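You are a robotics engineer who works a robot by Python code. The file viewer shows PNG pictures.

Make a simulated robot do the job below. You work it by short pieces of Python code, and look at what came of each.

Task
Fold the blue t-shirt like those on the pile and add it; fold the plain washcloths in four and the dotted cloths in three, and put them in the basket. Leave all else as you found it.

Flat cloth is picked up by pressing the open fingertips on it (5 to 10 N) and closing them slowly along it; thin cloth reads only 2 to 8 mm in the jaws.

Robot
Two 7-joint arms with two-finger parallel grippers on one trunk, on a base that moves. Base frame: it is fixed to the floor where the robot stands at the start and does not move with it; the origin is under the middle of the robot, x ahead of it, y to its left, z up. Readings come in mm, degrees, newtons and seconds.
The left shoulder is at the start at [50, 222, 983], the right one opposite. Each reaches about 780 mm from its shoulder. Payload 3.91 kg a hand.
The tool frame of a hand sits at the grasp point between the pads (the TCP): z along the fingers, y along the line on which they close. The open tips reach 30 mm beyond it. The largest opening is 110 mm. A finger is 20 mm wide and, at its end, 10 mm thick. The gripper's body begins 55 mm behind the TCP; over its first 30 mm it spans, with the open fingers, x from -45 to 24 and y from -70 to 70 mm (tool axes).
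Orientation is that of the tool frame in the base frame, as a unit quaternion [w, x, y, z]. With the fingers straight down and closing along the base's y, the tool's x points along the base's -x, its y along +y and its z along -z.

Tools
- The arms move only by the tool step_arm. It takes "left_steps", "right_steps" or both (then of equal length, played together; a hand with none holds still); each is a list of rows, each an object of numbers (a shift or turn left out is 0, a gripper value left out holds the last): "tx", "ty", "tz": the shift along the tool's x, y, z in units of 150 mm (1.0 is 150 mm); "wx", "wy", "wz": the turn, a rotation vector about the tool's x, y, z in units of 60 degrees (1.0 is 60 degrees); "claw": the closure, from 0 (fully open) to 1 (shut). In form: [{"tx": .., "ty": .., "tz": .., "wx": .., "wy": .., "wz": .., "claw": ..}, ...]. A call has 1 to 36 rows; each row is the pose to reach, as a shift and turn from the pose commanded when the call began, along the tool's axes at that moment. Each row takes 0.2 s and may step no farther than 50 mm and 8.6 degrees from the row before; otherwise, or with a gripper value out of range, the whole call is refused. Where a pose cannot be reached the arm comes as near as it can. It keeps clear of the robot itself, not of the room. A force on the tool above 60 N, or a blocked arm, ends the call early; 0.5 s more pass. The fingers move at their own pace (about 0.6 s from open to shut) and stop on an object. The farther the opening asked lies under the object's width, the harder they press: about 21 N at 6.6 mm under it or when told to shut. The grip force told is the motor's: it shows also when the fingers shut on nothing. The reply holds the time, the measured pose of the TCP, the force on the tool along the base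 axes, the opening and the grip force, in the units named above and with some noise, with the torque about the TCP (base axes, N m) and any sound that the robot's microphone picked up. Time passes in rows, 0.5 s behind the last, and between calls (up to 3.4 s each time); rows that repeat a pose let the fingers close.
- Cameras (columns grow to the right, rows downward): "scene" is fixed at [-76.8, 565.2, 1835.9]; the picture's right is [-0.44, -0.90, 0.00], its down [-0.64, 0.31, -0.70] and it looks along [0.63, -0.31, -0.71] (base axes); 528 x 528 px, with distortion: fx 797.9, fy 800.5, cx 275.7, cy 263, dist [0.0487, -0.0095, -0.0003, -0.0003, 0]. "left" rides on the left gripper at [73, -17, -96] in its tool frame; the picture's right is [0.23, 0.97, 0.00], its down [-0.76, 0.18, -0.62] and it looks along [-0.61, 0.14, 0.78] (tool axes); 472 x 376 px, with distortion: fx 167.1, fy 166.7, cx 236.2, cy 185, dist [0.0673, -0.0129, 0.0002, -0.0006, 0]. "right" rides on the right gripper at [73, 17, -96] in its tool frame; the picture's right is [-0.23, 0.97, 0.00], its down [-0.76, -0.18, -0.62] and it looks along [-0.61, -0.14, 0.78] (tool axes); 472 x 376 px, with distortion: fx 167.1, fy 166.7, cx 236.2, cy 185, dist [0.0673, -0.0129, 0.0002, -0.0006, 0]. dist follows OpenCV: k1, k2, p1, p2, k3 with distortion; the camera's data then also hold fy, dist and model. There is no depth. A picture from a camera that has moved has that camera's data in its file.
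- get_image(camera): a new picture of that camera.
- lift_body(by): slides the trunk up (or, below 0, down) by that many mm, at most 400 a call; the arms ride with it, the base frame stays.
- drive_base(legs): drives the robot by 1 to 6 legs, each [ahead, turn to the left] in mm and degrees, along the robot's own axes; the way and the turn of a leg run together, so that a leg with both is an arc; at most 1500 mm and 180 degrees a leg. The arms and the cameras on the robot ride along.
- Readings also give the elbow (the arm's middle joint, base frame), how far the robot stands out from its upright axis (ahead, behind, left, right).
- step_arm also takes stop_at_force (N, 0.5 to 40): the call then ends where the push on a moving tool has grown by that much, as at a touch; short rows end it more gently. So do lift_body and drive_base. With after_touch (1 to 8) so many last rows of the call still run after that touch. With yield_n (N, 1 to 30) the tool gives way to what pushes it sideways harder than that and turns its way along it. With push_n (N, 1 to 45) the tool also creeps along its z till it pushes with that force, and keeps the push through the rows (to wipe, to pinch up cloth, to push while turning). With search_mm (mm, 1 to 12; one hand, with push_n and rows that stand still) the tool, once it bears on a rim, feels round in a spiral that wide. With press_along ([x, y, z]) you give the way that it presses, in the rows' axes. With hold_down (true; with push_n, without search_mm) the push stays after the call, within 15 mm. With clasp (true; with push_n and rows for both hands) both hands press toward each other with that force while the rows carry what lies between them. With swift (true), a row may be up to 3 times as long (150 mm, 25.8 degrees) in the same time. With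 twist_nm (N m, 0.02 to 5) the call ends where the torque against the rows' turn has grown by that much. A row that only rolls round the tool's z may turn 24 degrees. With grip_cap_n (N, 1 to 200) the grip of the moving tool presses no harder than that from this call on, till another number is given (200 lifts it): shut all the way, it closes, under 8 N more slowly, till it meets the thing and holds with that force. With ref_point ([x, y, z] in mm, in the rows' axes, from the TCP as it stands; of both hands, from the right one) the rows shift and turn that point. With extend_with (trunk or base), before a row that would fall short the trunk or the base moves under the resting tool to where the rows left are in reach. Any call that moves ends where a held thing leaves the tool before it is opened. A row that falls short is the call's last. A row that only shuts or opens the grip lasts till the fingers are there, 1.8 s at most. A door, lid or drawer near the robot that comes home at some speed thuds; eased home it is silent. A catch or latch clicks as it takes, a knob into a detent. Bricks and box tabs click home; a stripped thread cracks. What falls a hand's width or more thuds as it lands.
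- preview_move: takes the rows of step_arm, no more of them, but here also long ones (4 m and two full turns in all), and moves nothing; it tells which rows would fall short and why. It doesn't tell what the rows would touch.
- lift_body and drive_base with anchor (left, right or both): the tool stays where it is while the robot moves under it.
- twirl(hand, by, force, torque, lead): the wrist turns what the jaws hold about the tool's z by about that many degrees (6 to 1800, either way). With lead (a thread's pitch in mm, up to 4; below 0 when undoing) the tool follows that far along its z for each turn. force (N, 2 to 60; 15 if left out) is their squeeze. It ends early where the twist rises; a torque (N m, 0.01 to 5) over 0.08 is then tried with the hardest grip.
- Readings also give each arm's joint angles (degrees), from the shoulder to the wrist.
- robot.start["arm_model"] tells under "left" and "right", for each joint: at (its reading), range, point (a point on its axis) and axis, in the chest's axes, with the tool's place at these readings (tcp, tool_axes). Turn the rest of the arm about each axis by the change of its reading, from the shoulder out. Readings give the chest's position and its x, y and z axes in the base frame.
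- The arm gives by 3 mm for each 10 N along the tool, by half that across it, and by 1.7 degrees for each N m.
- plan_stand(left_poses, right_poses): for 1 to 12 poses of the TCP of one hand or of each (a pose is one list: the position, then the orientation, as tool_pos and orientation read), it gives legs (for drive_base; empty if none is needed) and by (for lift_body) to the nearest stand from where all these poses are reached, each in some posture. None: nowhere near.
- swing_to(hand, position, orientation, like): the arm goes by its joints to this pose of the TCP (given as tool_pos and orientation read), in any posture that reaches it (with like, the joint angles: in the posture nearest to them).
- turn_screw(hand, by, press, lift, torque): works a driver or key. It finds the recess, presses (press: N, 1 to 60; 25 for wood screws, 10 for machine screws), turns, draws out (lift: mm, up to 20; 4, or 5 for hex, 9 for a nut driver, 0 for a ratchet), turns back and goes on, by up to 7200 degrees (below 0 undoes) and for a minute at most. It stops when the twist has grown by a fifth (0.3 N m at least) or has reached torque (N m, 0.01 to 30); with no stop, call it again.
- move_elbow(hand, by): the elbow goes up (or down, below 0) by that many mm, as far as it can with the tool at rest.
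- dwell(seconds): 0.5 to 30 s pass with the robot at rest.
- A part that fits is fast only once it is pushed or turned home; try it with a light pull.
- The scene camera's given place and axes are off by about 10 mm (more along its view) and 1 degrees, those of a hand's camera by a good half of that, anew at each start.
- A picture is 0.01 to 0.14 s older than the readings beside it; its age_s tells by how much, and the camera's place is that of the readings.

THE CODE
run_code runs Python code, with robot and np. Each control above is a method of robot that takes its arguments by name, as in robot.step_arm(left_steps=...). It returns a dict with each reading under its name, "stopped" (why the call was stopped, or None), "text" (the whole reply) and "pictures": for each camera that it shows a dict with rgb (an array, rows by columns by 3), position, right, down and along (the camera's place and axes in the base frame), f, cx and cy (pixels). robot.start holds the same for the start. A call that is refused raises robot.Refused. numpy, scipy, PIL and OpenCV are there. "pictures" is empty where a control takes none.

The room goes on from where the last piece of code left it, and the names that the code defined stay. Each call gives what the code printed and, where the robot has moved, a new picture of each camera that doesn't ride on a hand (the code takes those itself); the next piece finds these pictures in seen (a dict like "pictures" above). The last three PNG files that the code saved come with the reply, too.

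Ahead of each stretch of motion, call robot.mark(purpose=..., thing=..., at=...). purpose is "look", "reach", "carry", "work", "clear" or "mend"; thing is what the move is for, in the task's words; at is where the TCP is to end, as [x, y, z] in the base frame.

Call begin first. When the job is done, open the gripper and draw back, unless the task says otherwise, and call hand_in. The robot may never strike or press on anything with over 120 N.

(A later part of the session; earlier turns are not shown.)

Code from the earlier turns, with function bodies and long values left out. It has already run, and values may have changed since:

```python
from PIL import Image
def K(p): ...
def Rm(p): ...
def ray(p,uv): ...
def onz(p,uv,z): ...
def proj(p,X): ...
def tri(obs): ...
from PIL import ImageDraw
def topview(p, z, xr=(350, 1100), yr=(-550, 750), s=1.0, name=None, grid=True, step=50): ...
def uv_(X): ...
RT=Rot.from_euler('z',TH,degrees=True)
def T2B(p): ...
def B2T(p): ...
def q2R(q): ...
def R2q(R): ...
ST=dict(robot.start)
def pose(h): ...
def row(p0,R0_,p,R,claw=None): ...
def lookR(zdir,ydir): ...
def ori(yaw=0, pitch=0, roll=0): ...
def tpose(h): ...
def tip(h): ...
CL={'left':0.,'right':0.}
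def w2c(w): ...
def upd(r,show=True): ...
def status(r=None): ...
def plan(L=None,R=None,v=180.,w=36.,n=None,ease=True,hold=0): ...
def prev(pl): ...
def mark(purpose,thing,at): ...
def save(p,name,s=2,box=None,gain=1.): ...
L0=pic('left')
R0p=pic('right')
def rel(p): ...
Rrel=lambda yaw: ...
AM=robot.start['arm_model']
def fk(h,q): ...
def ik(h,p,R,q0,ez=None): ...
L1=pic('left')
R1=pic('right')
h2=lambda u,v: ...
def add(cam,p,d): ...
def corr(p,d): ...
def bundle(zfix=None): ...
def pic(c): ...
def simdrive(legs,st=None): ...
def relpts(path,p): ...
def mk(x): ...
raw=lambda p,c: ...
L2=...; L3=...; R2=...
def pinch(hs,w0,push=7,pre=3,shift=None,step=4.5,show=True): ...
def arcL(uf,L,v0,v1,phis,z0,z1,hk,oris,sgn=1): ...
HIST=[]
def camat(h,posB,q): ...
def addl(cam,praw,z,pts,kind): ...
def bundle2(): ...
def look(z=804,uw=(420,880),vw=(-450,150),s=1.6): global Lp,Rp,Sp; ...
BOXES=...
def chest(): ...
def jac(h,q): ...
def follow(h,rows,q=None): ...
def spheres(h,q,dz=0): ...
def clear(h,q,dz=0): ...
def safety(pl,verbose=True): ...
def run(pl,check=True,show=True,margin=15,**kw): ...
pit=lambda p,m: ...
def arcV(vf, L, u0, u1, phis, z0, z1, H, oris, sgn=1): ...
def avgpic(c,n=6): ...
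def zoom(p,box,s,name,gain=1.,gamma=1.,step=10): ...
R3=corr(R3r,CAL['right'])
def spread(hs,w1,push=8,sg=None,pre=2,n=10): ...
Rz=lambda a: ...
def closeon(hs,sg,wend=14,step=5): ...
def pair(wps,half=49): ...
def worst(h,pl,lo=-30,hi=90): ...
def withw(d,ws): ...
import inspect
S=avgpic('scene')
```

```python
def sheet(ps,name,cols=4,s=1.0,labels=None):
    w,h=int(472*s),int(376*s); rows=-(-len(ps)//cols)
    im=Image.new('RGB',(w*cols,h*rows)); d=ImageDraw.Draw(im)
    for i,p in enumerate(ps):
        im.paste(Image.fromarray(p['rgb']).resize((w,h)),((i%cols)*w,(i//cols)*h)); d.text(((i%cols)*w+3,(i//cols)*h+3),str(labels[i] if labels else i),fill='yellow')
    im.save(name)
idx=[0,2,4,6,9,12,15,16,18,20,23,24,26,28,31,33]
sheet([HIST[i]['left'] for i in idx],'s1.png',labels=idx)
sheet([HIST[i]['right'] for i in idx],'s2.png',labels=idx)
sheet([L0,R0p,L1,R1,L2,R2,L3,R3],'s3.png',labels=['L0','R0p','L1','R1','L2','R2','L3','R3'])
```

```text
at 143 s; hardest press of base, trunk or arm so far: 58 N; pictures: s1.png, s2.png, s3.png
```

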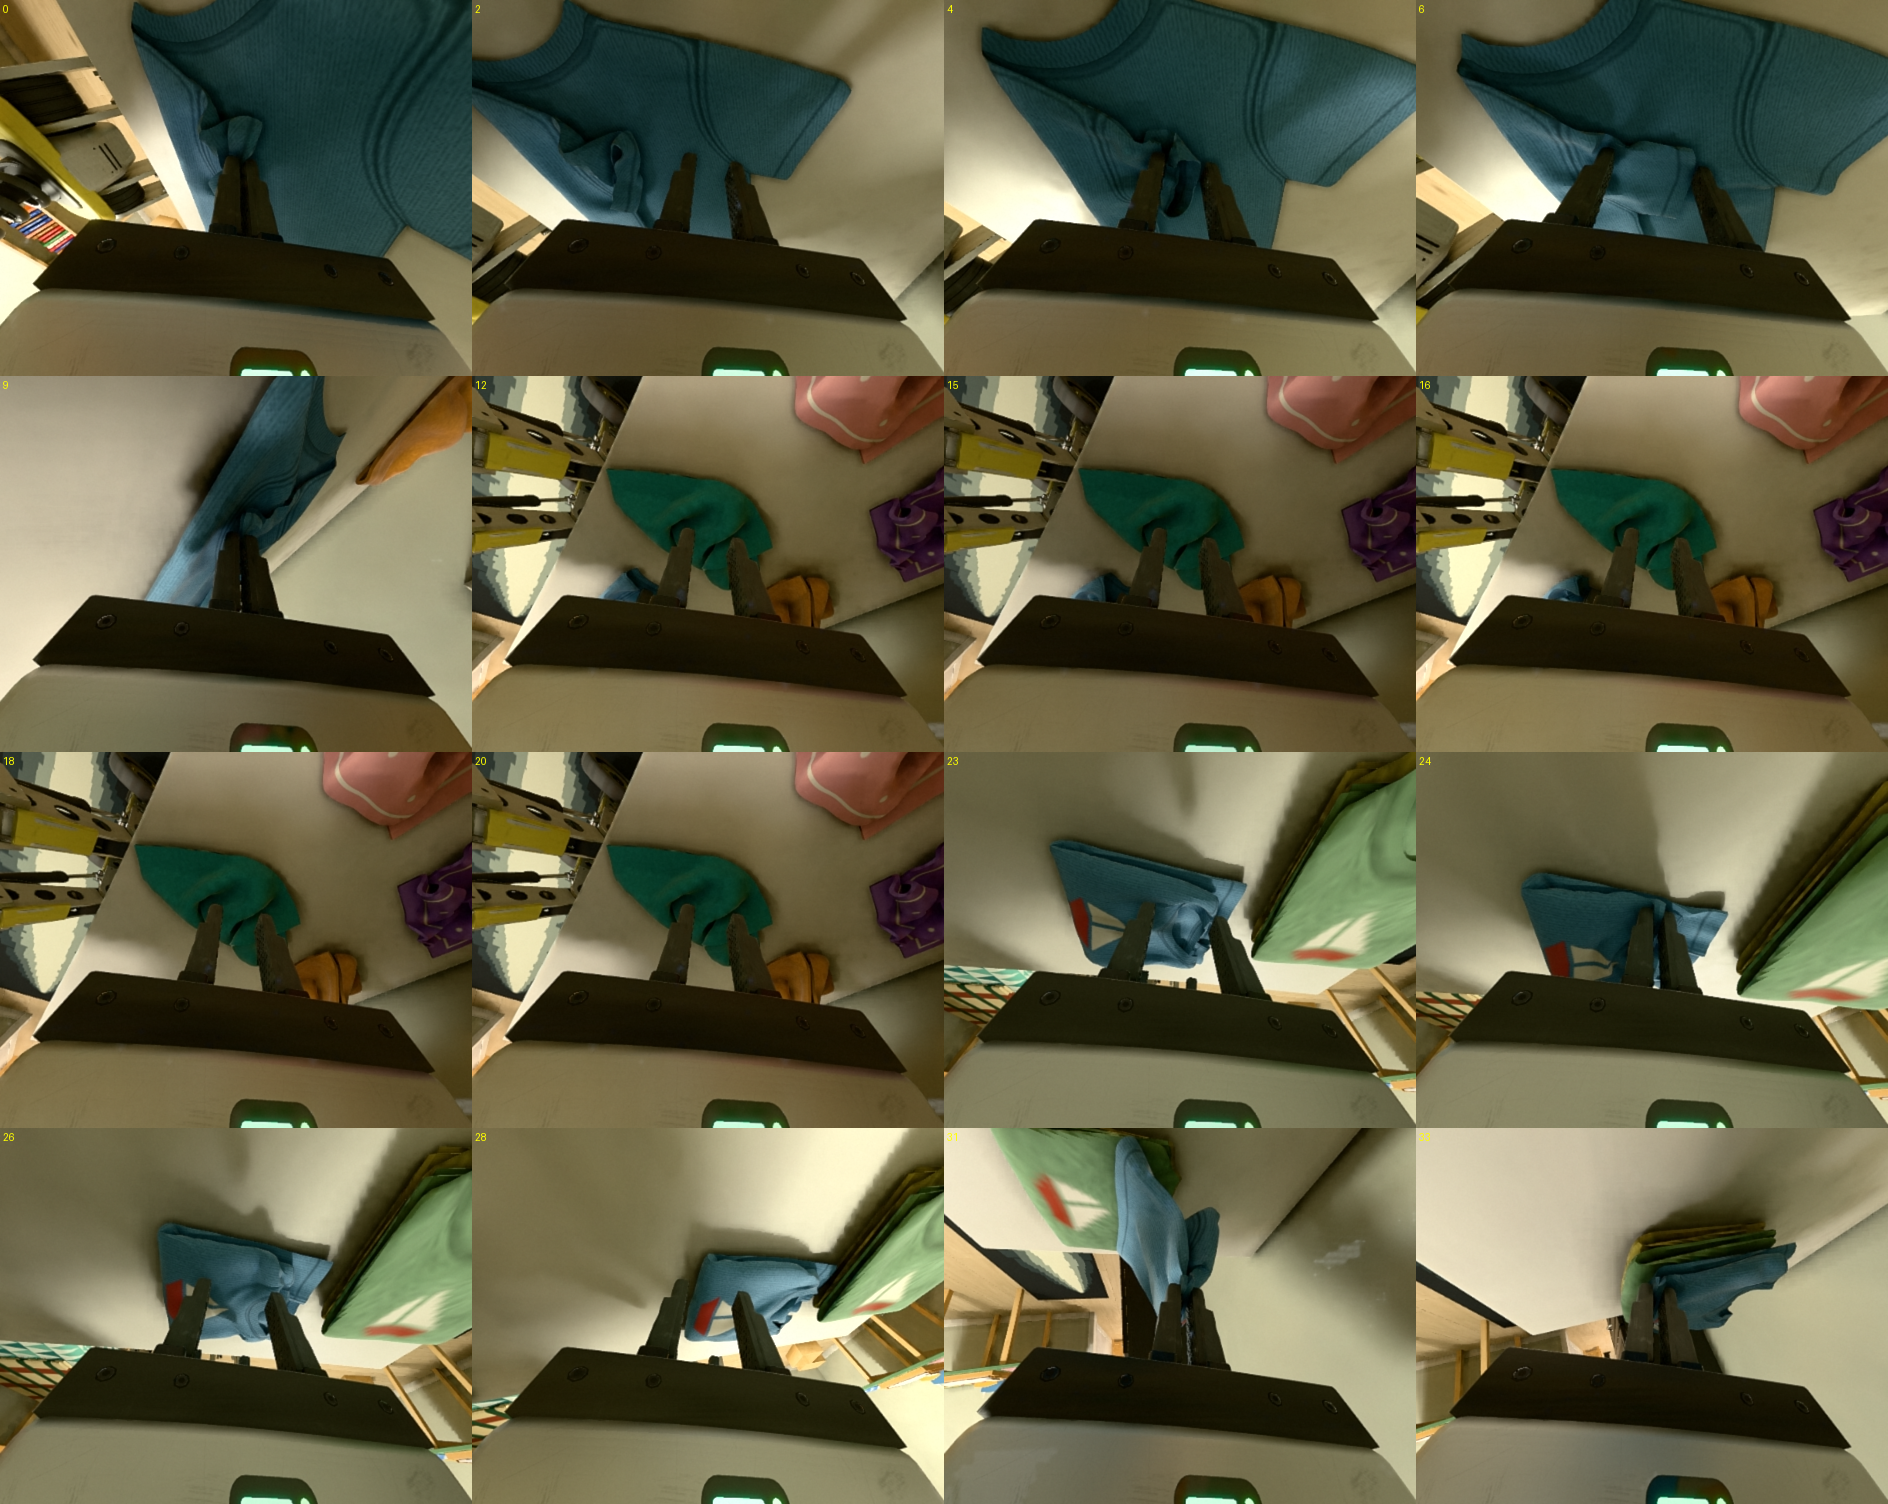

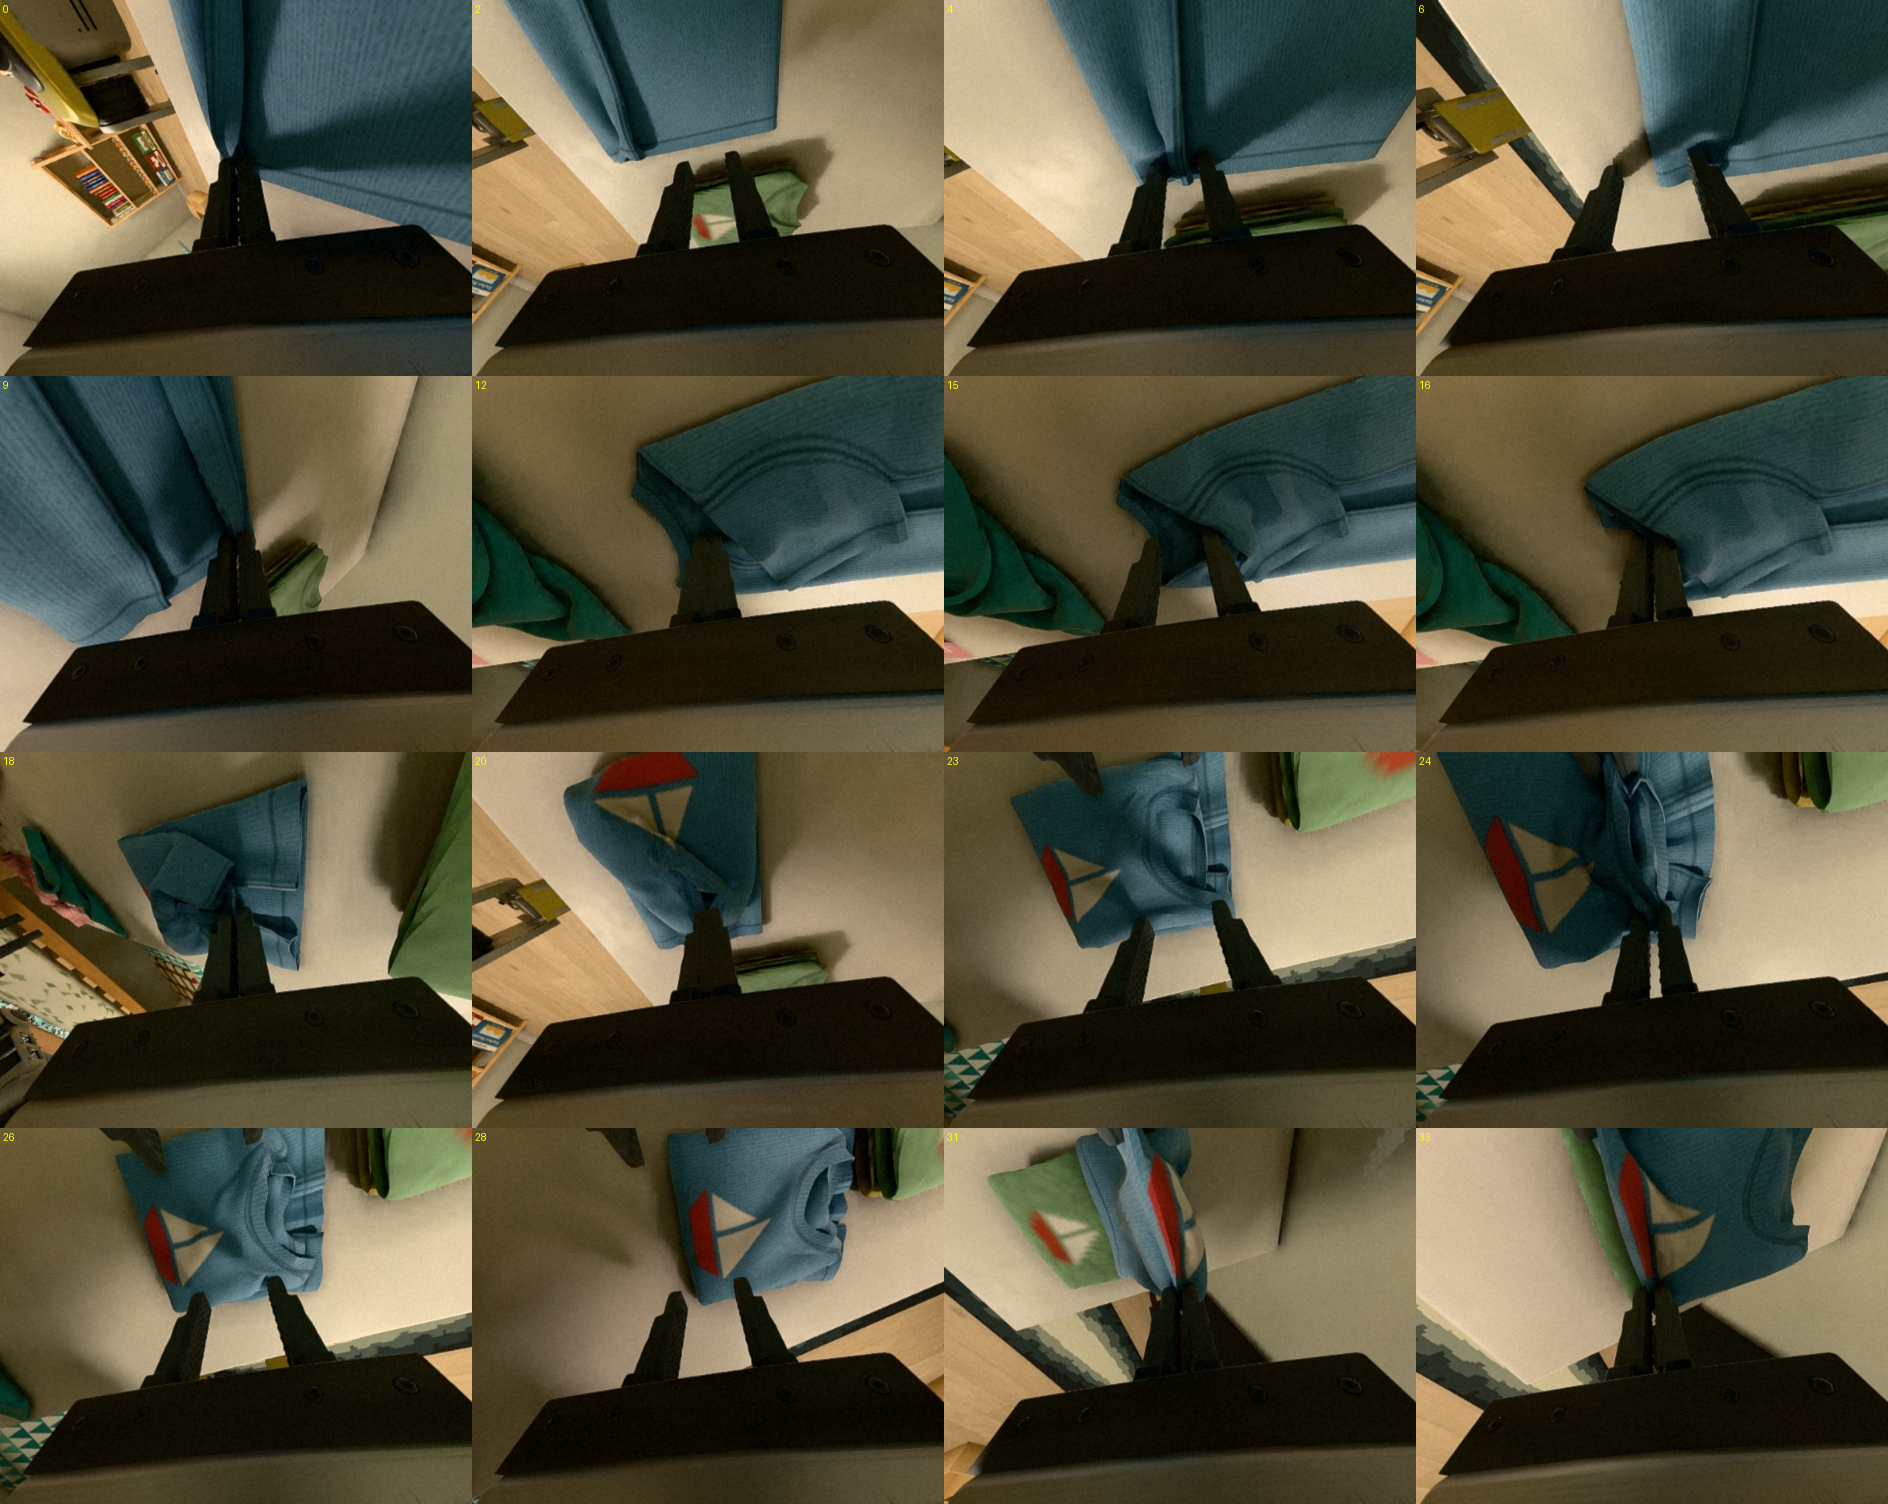

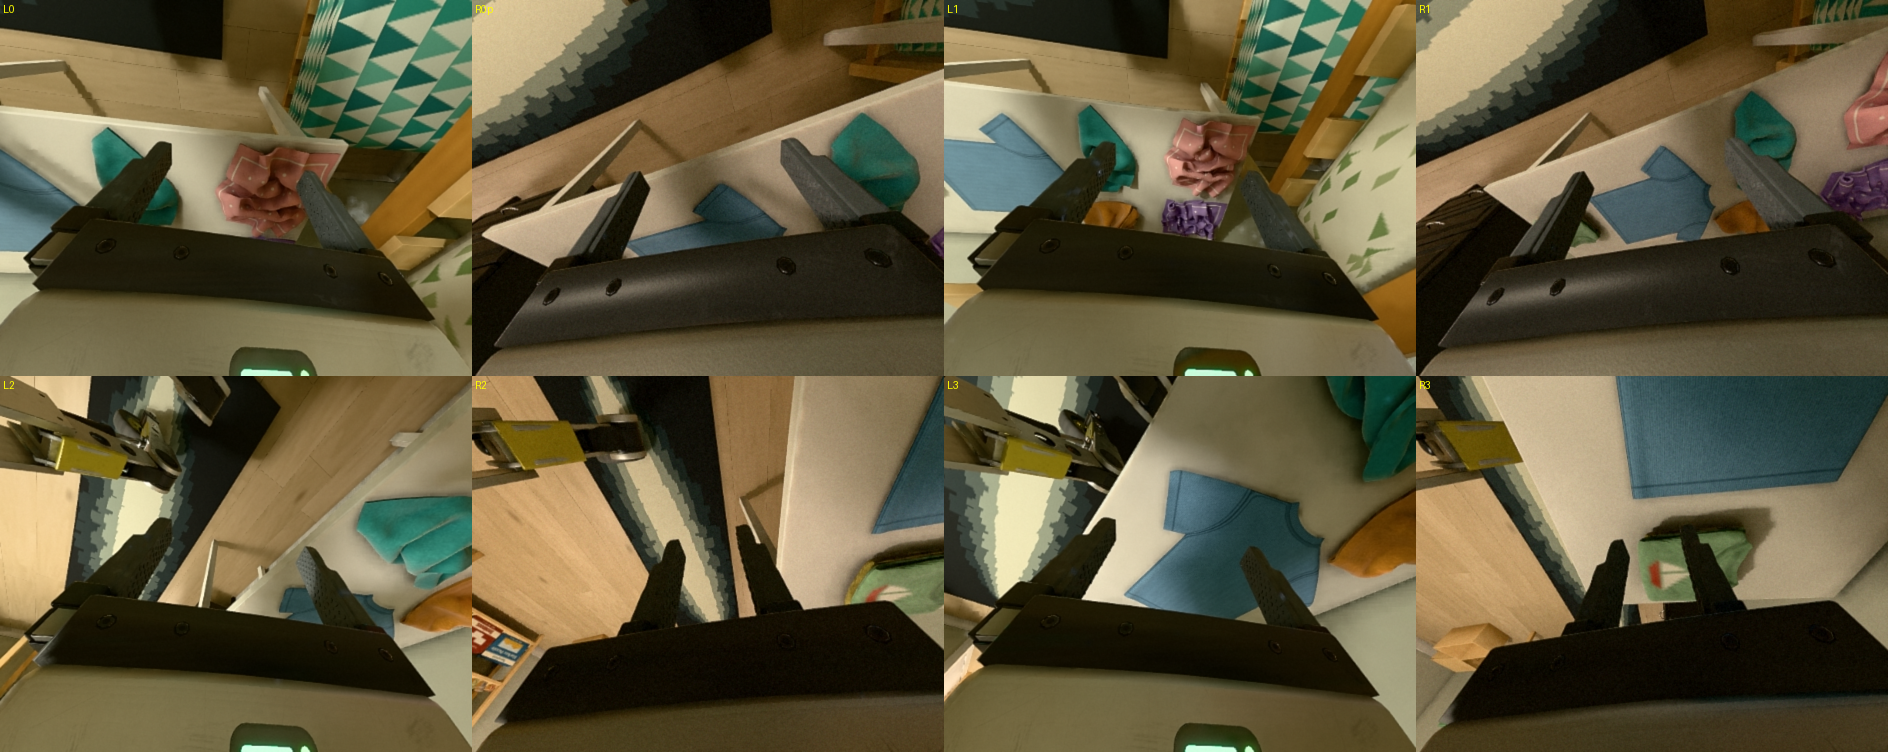

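```python
La=avgpic('left');Ra=avgpic('right')
zoom(La,(0,0,200,180),6,'z1.png',gain=1.5,gamma=.8)
zoom(Ra,(0,0,100,120),8,'z2.png',gain=1.5,gamma=.8)
print(La['position'],Ra['position'])
```

```text
[ 506.02334257  -33.56872278 1049.77638319] [ 675.32883764 -349.0431783  1051.60543771]
at 143 s; hardest press of base, trunk or arm so far: 58 N; pictures: z1.png, z2.png
```

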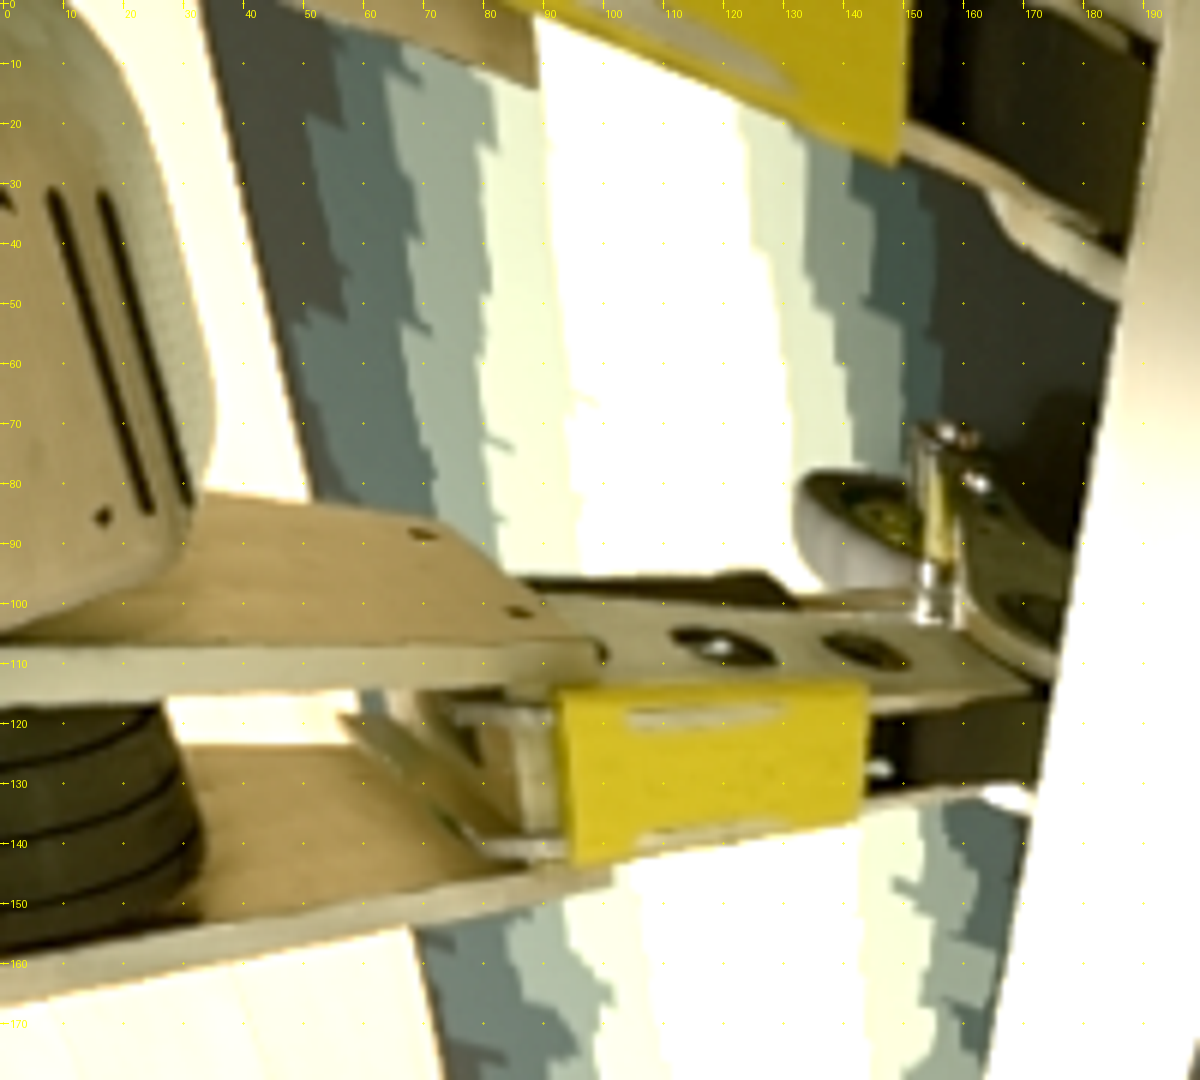

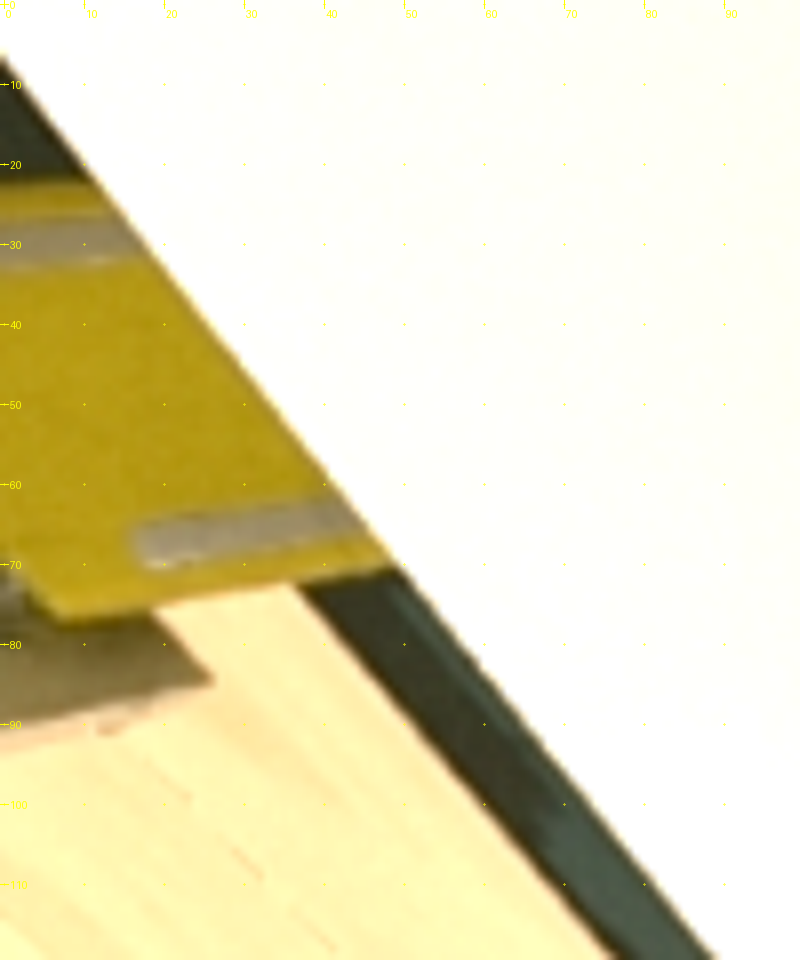

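```python
print('cover rear outer',tri([(La,(95,143.5)),(Ra,(7,77))]))
print('outer plate tip',tri([(La,(101,146.5)),(Ra,(26,84.5))]))
def onv(p,uv,v):
    o,d=ray(p,uv); return (o+d*(v-o[1])/d[1]).round(0)
X=tri([(La,(101,146.5)),(Ra,(26,84.5))])[0]
for uv in [(101,146.5),(68,154),(30,162),(0,167)]: print(uv,onv(La,uv,X[1]))
for uv in [(143,136),(170,130)]: print(uv,onv(La,uv,X[1]+20))
```

```text
cover rear outer (array([ 282.2, -305.7,  690. ]), [np.float64(0.7), np.float64(0.7)])
outer plate tip (array([ 284.4, -320.3,  673.9]), [np.float64(0.0), np.float64(0.0)])
(101, 146.5) [ 284. -320.  674.]
(68, 154) [ 259. -320.  731.]
(30, 162) [ 236. -320.  778.]
(0, 167) [ 219. -320.  805.]
(143, 136) [ 342. -300.  598.]
(170, 130) [ 385. -300.  504.]
at 143 s; hardest press of base, trunk or arm so far: 58 N; pictures: none, as the robot has not moved
```

```python
import copy, contextlib
@contextlib.contextmanager
def hypo():
    s=copy.deepcopy({k:v for k,v in ST.items() if k not in('pictures','arm_model')}); c=dict(CL)
    try: yield
    finally: ST.update(s); CL.update(c)
def _sync():
    cp,cR=chest()
    for h in('left','right'):
        p,R,pts=fk(h,ST[h+'_joint angles']); ST[h+'_tool_pos']=list(T2B(cp+cR.apply(p))); ST[h+'_orientation']=R2q(RT*cR*R); ST[h+'_elbow']=list(T2B(cp+cR.apply(pts[3])))
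def hbase(u=None,v=None,hd=None,z=None):
    cp,cR=chest()
    ST['chest position']=list(T2B([cp[0] if u is None else u,cp[1] if v is None else v,cp[2] if z is None else z]))
    if hd is not None: ST['chest axes']=(RT*Rz(hd)).as_matrix().T.tolist()
    _sync()
def hrun(pl,name=''):
    print('--',name,'rows',len(list(pl.values())[0])); safety(pl)
    for k,rows in pl.items():
        h=k.split('_')[0]; qs=follow(h,rows); p0,r0,_=fk(h,ST[h+'_joint angles']); errs=[]
        for q,r in zip(qs,rows):
            errs.append(np.linalg.norm(fk(h,q)[0]-(p0+r0.apply([r.get(a,0)*150 for a in('tx','ty','tz')]))))
        rg=np.array(AM[h]['range']); Q=np.array(qs); mg=np.minimum(Q-rg[:,0],rg[:,1]-Q).min(0)
        if max(errs)>2 or mg.min()<5: print('   !',h,'err %.0f'%max(errs),'margins',mg.round(0))
        ST[h+'_joint angles']=list(qs[-1]); CL[h]=rows[-1].get('claw',CL[h])
    _sync()
def helbow(h,dz):
    q=ST[h+'_joint angles'];p,R,pts=fk(h,q);ST[h+'_joint angles']=list(ik(h,p,R,q,pts[3][2]+dz)[0]);_sync()
for hd in (30,38):
  with hypo():
    print('=====',hd)
    hbase(hd=hd); print(tip('left').round(0),tip('right').round(0))
    hrun(plan(L=[([600,150,895],ori(-40,10,0),40),([655,195,865],ori(-35,12,0),40)],R=[([560,-20,920],ori(-110),40),([478,135,870],ori(-139),40)]),'hover')
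    hrun(plan(L=[([672,198,803],ori(-35),40)],R=[([478,135,803],ori(-139),40)]),'down')
    hrun(plan(L=[([620,200,860],ori(-10,10),0),([500,190,1000],ori(50,0),0),([470,170,1080],ori(70,0),0)],R=[([510,20,870],ori(-110),0),([560,-30,1000],ori(-80),0),([570,-40,1080],ori(-70),0)]),'lift')
```

```text
===== 30
[473.  40. 926.] [ 739. -175.  935.]
-- hover rows 14
  left end elbow [ 343.  306. 1076.] q [ 77.  29. -81.  86.  73. -81.  -8.] ['shelf:wrist 12 (row 14)', 'basketfront:wrist 31 (row 14)']
  right end elbow [ 617. -116. 1117.] q [ 87.  -9. -95.  83. -92.  85.  82.] ['shelf:hand 13 (row 4)', 'basketfront:hand 49 (row 5)']
-- down rows 3
  left end elbow [ 392.  258. 1058.] q [ 75.  15. -85.  61.  77. -84. -19.] ['shelf:wrist 4 (row 1)', 'basketfront:wrist 27 (row 1)']
  right end elbow [ 610. -115. 1082.] q [  81.  -10. -102.   80.  -97.   79.   81.] ['shelf:fore 47 (row 1)']
-- lift rows 17
  left end elbow [ 273.  343. 1179.] q [ 100.   44.  -67.  114.  110. -114.  116.] ['shelf:wrist 15 (row 2)', 'basketfront:wrist 38 (row 2)']
  right end elbow [ 681. -296. 1227.] q [109.  28. -78. 110. -66. 103.   7.] ['shelf:hand 29 (row 14)', 'basketfront:hand 49 (row 17)']
   ! left err 0 margins [70. 40. 62. 30. 54.  1. 56.]
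===== 38
[444.  70. 926.] [ 737. -106.  935.]
-- hover rows 15
  left end elbow [ 333.  280. 1077.] q [ 78.  16. -82.  76.  74. -80. -14.] ['shelf:wrist 12 (row 15)', 'basketfront:wrist 31 (row 15)']
  right end elbow [ 644.  -99. 1117.] q [ 87.   0. -95.  91. -93.  85.  88.] ['shelf:hand 5 (row 3)', 'basketfront:hand 37 (row 4)']
-- down rows 3
  left end elbow [ 387.  217. 1062.] q [ 76.   0. -86.  46.  77. -83. -27.] ['shelf:wrist 4 (row 1)', 'basketfront:wrist 27 (row 1)']
  right end elbow [ 638.  -98. 1082.] q [  81.   -1. -101.   88.  -99.   79.   87.] ['shelf:elbow 21 (row 1)', 'basketfront:fore 53 (row 1)']
-- lift rows 17
  left end elbow [ 259.  326. 1180.] q [  99.   33.  -68.  107.  106. -113.  111.] ['shelf:wrist 15 (row 2)', 'basketfront:wrist 38 (row 2)']
  right end elbow [ 705. -284. 1225.] q [111.  37. -78. 117. -64. 103.  13.] ['shelf:fore 28 (row 2)', 'basketfront:hand 49 (row 17)']
   ! left err 0 margins [71. 26. 61. 37. 58.  2. 61.]
at 143 s; hardest press of base, trunk or arm so far: 58 N; pictures: none, as the robot has not moved
```

```python
zoom(HIST[12]['left'],(125,80,325,225),6,'z1.png',gain=2.5,gamma=.8)
zoom(L2,(345,105,472,225),8,'z2.png',gain=1.4,gamma=.9)
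ims=[topview(p,810,(440,760),(40,260),2.2) for p in (HIST[12]['left'],L2,L1,S)]
a=np.hstack([np.array(i) for i in ims]); Image.fromarray((np.clip(a/255*1.8,0,1)**.85*255).astype(np.uint8)).save('z3.png')
print(HIST[12]['left']['position'],L2['position'],L1['position'])
```

```text
[ 521.78167039  235.58004026 1030.16813013] [ 249.89974629   94.19294124 1063.76209691] [ 344.9433386   329.33938902 1231.9       ]
at 143 s; hardest press of base, trunk or arm so far: 58 N; pictures: z1.png, z2.png, z3.png
```

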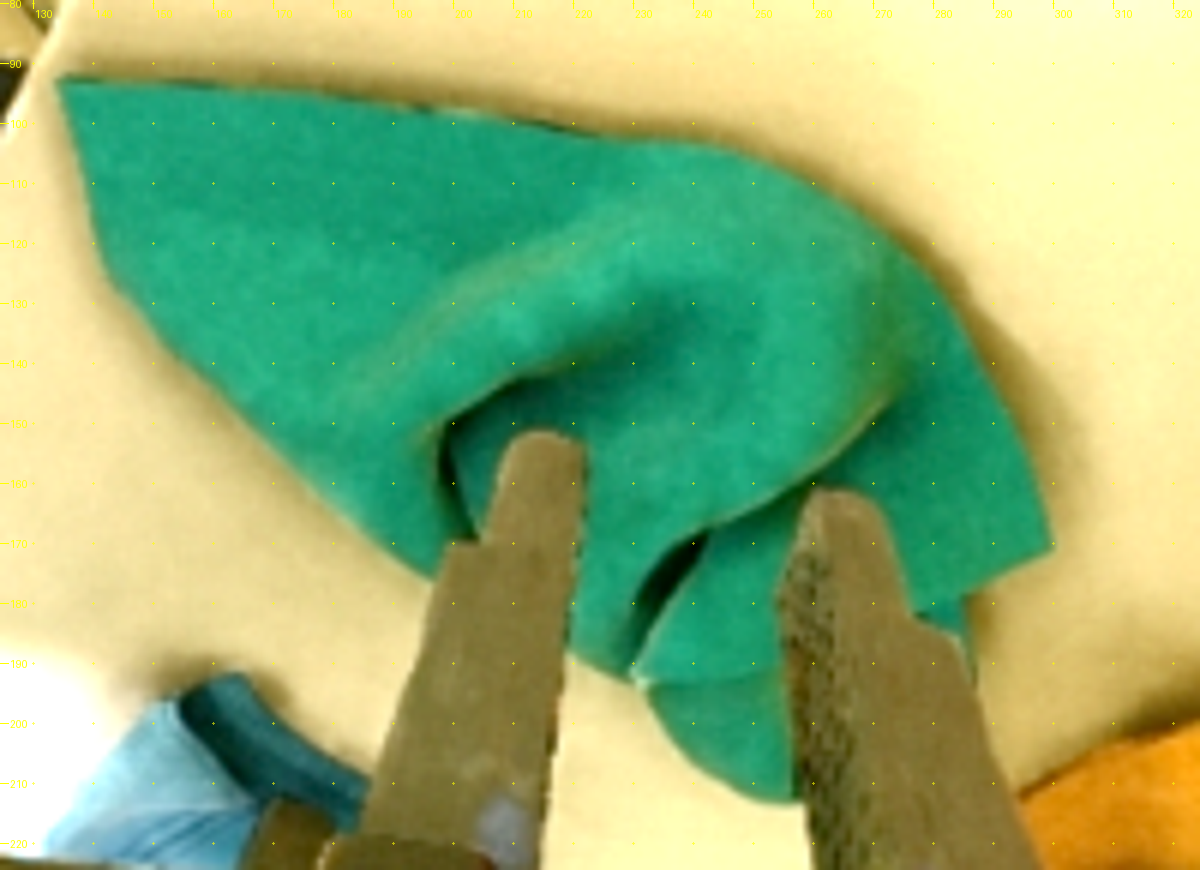

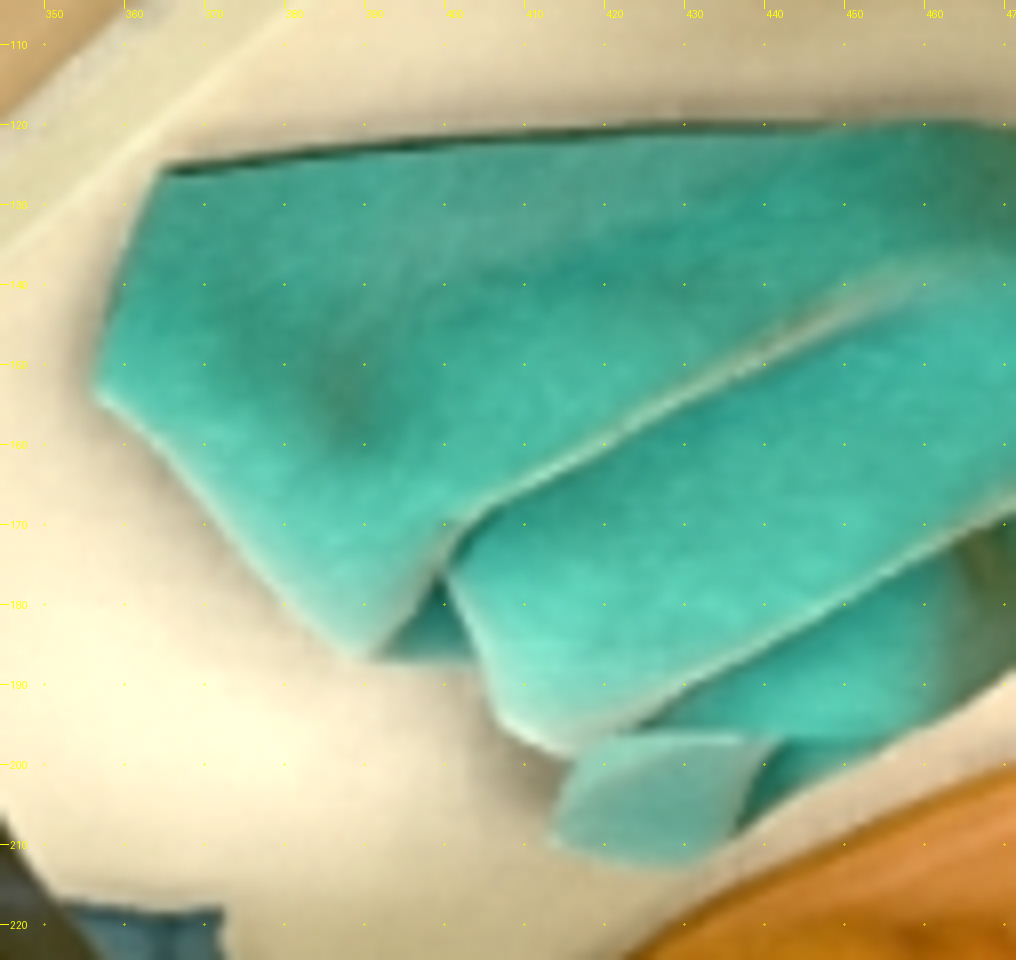

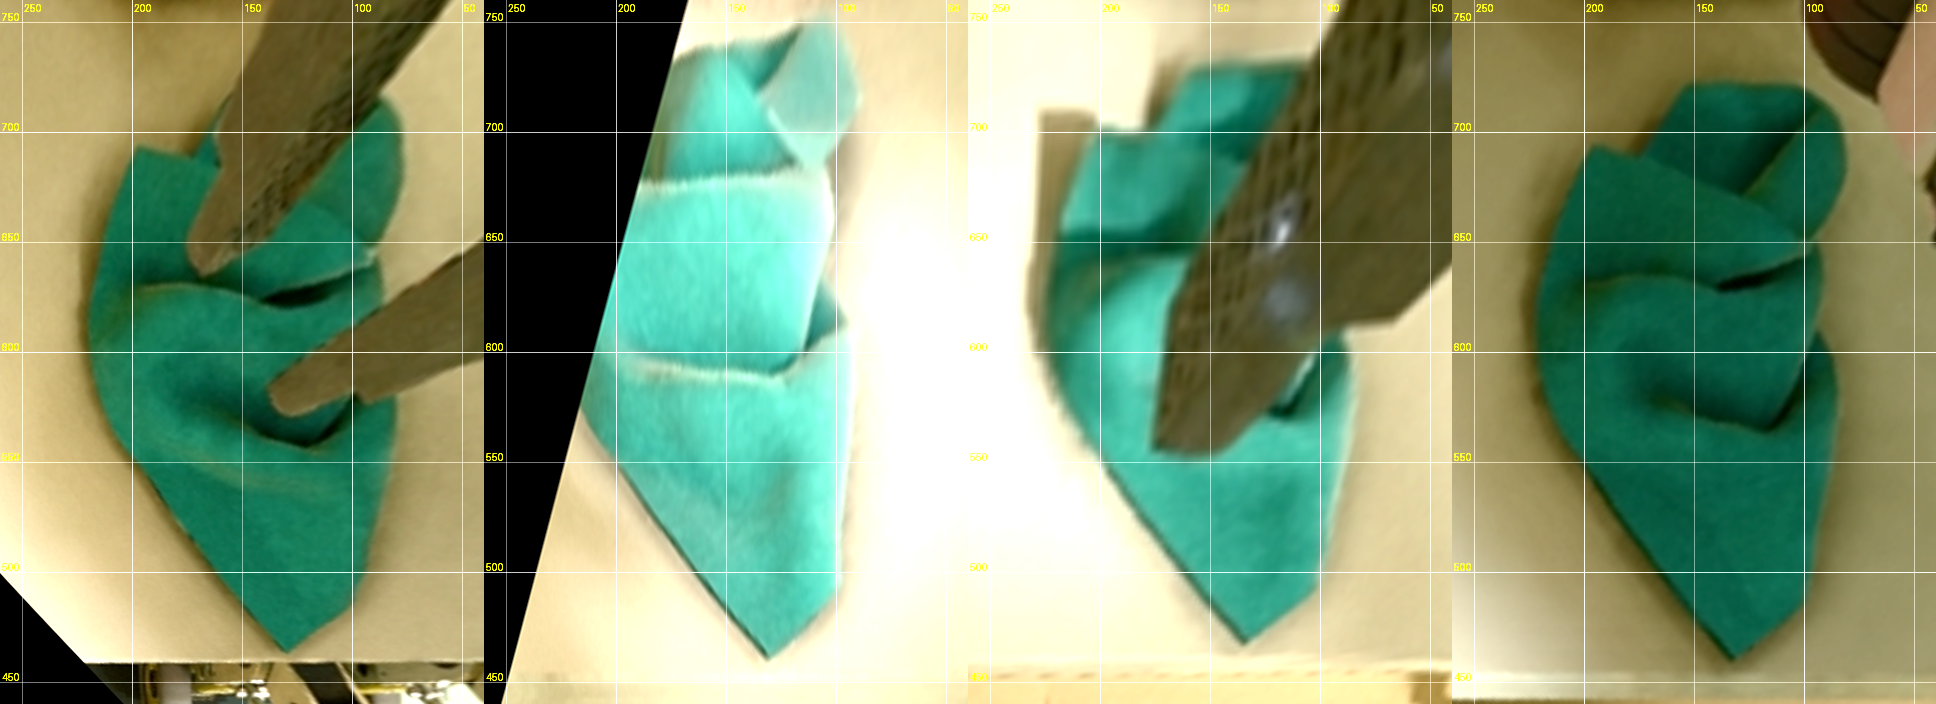

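```python
mark('reach','teal washcloth',[672,198,833])
upd(robot.drive_base(legs=[[0,30]]))
pl=plan(L=[([570,140,895],ori(-45,15,0),30),([660,196,850],ori(-25,22,0),26)],R=[([580,-110,915],ori(-110),50),([478,132,862],ori(-139),30)])
safety(pl); prev(pl); print(worst('left',pl),worst('right',pl))
```

```text
left tip [470.9  41.3 926.4] z [-0.  0. -1.] y [ 0.75  0.66 -0.  ] F [0.1, 2.4, -0.2] w 29.3 g 0.1 elb [ 354.  301. 1101.] q [82.7, 26.2, -80.2, 127.0, 88.9, -99.3, 20.9]
right tip [ 739.  -172.   934.8] z [-0. -0. -1.] y [ 0.86  0.51 -0.  ] F [-1.3, 0.6, 0.8] w 90.9 g 0.1 elb [ 668. -451. 1143.] q [93.6, 60.4, -90.2, 109.7, -87.4, 92.4, -40.9]
t 144.5 base [ 243. -151.] 30.5 chest [ 245. -153. 1133.]
{'hardest press of base, trunk or arm so far': '58 N'}
  left end elbow [ 315.  317. 1056.] q [ 72.  33. -80.  94.  64. -71.   5.] ['shelf:wrist 52 (row 16)']
  right end elbow [ 620. -118. 1106.] q [ 85.  -8. -95.  85. -94.  85.  83.] ['shelf:hand 40 (row 6)']
rows 16 | right hand would fall short: row 15, 16 (row 15: the arm would meet the other arm; short by 8.0 mm and 1.0 degrees; the last pose is in reach with the trunk moved by -350.0 mm; with extend_with the robot looks for a place from which the rows are in reach)
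[131, 121, 113, 104, 106, 94, 92, 87, 87, 84, 76, 68, 60, 53, 53, 50] [56, 51, 49, 42, 37, 38, 43, 50, 57, 66, 82, 75, 63, 50, 43, 45]
at 145 s; hardest press of base, trunk or arm so far: 58 N; pictures: scene
```

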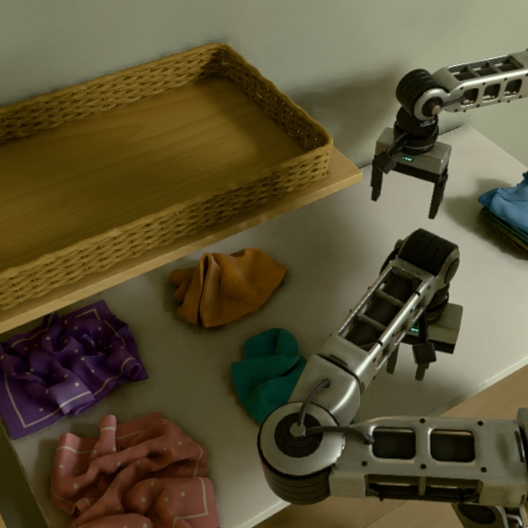

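```python
for name,Lw,Rw in [
 ('a',[([570,150,895],ori(-45,15,0),30),([660,200,850],ori(-25,18,0),26),([675,197,803],ori(-20),24)],[([580,-110,915],ori(-110),50),([490,70,875],ori(-130),30),([478,135,803],ori(-139),26)]),
 ('b',[([570,150,895],ori(-45,15,0),30),([660,200,850],ori(-25,18,0),26),([675,197,803],ori(-20),24)],[([580,-110,915],ori(-110),50),([485,105,858],ori(-139),30),([478,135,803],ori(-139),26)])]:
    pl=plan(L=Lw,R=Rw); safety(pl); prev(pl)
    pl=plan(L=Lw[:2],R=Rw[:2]); prev(pl)
```

```text
left end elbow [ 393.  253. 1055.] q [ 74.  14. -83.  60.  75. -85.  -5.] ['shelf:wrist 12 (row 15)', 'basketfront:wrist 35 (row 15)']
  right end elbow [ 611. -116. 1075.] q [  79.  -10. -100.   80.  -99.   80.   81.] ['shelf:hand 40 (row 6)']
rows 17 | every row is in reach
rows 14 | every row is in reach
  left end elbow [ 393.  253. 1055.] q [ 74.  14. -83.  60.  75. -85.  -5.] ['shelf:wrist 12 (row 16)', 'basketfront:wrist 36 (row 16)']
  right end elbow [ 611. -115. 1076.] q [  79.  -10. -100.   80.  -99.   80.   81.] ['shelf:hand 40 (row 6)']
rows 18 | every row is in reach
rows 15 | every row is in reach
at 145 s; hardest press of base, trunk or arm so far: 58 N; pictures: scene
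```

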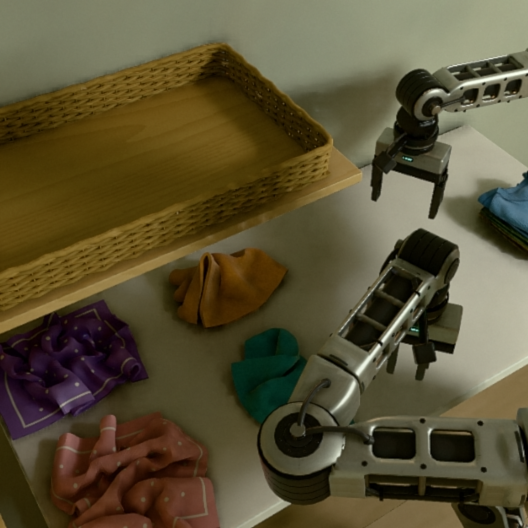

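```python
pl=plan(L=[([575,160,898],ori(-45,15,0),30),([662,205,850],ori(-25,18,0),26)],R=[([580,-110,915],ori(-110),50),([483,108,855],ori(-139),28)])
run(pl)
look(0)
Lq,Rq=avgpic('left'),avgpic('right')
zoom(Lq,(130,40,350,240),5,'z1.png',gain=2.2,gamma=.8)
zoom(Rq,(130,20,350,220),5,'z2.png',gain=1.8,gamma=.8)
```

```text
left end elbow [ 326.  312. 1060.] q [ 73.  31. -80.  89.  68. -75.   2.] ['shelf:wrist 35 (row 15)', 'basketfront:wrist 55 (row 15)']
  right end elbow [ 634. -136. 1102.] q [ 85.  -4. -96.  91. -96.  85.  85.] ['shelf:hand 40 (row 5)']
left tip [662.1 205.2 850.2] z [ 0.31  0.   -0.95] y [0.4  0.91 0.13] F [-0.1, 0.5, -0.2] w 26.3 g 0.0 elb [ 326.  311. 1058.] q [72.7, 30.9, -79.1, 88.3, 67.2, -75.3, 1.2]
right tip [482.3 108.  855. ] z [ 0. -0. -1.] y [ 0.66 -0.75  0.  ] F [-0.6, 1.5, 0.1] w 28.9 g 0.1 elb [ 634. -136. 1102.] q [84.2, -3.9, -95.4, 91.2, -96.1, 85.3, 84.8]
t 148.0 base [ 243. -151.] 30.5 chest [ 245. -152. 1133.]
{"left joints allow a turn about the tool's z of": [170.0, -190.0], "right joints allow a turn about the tool's z of": [100.0, -250.0], 'hardest press of base, trunk or arm so far': '58 N'}
at 148 s; hardest press of base, trunk or arm so far: 58 N; pictures: scene, hands.png, z1.png, z2.png
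```

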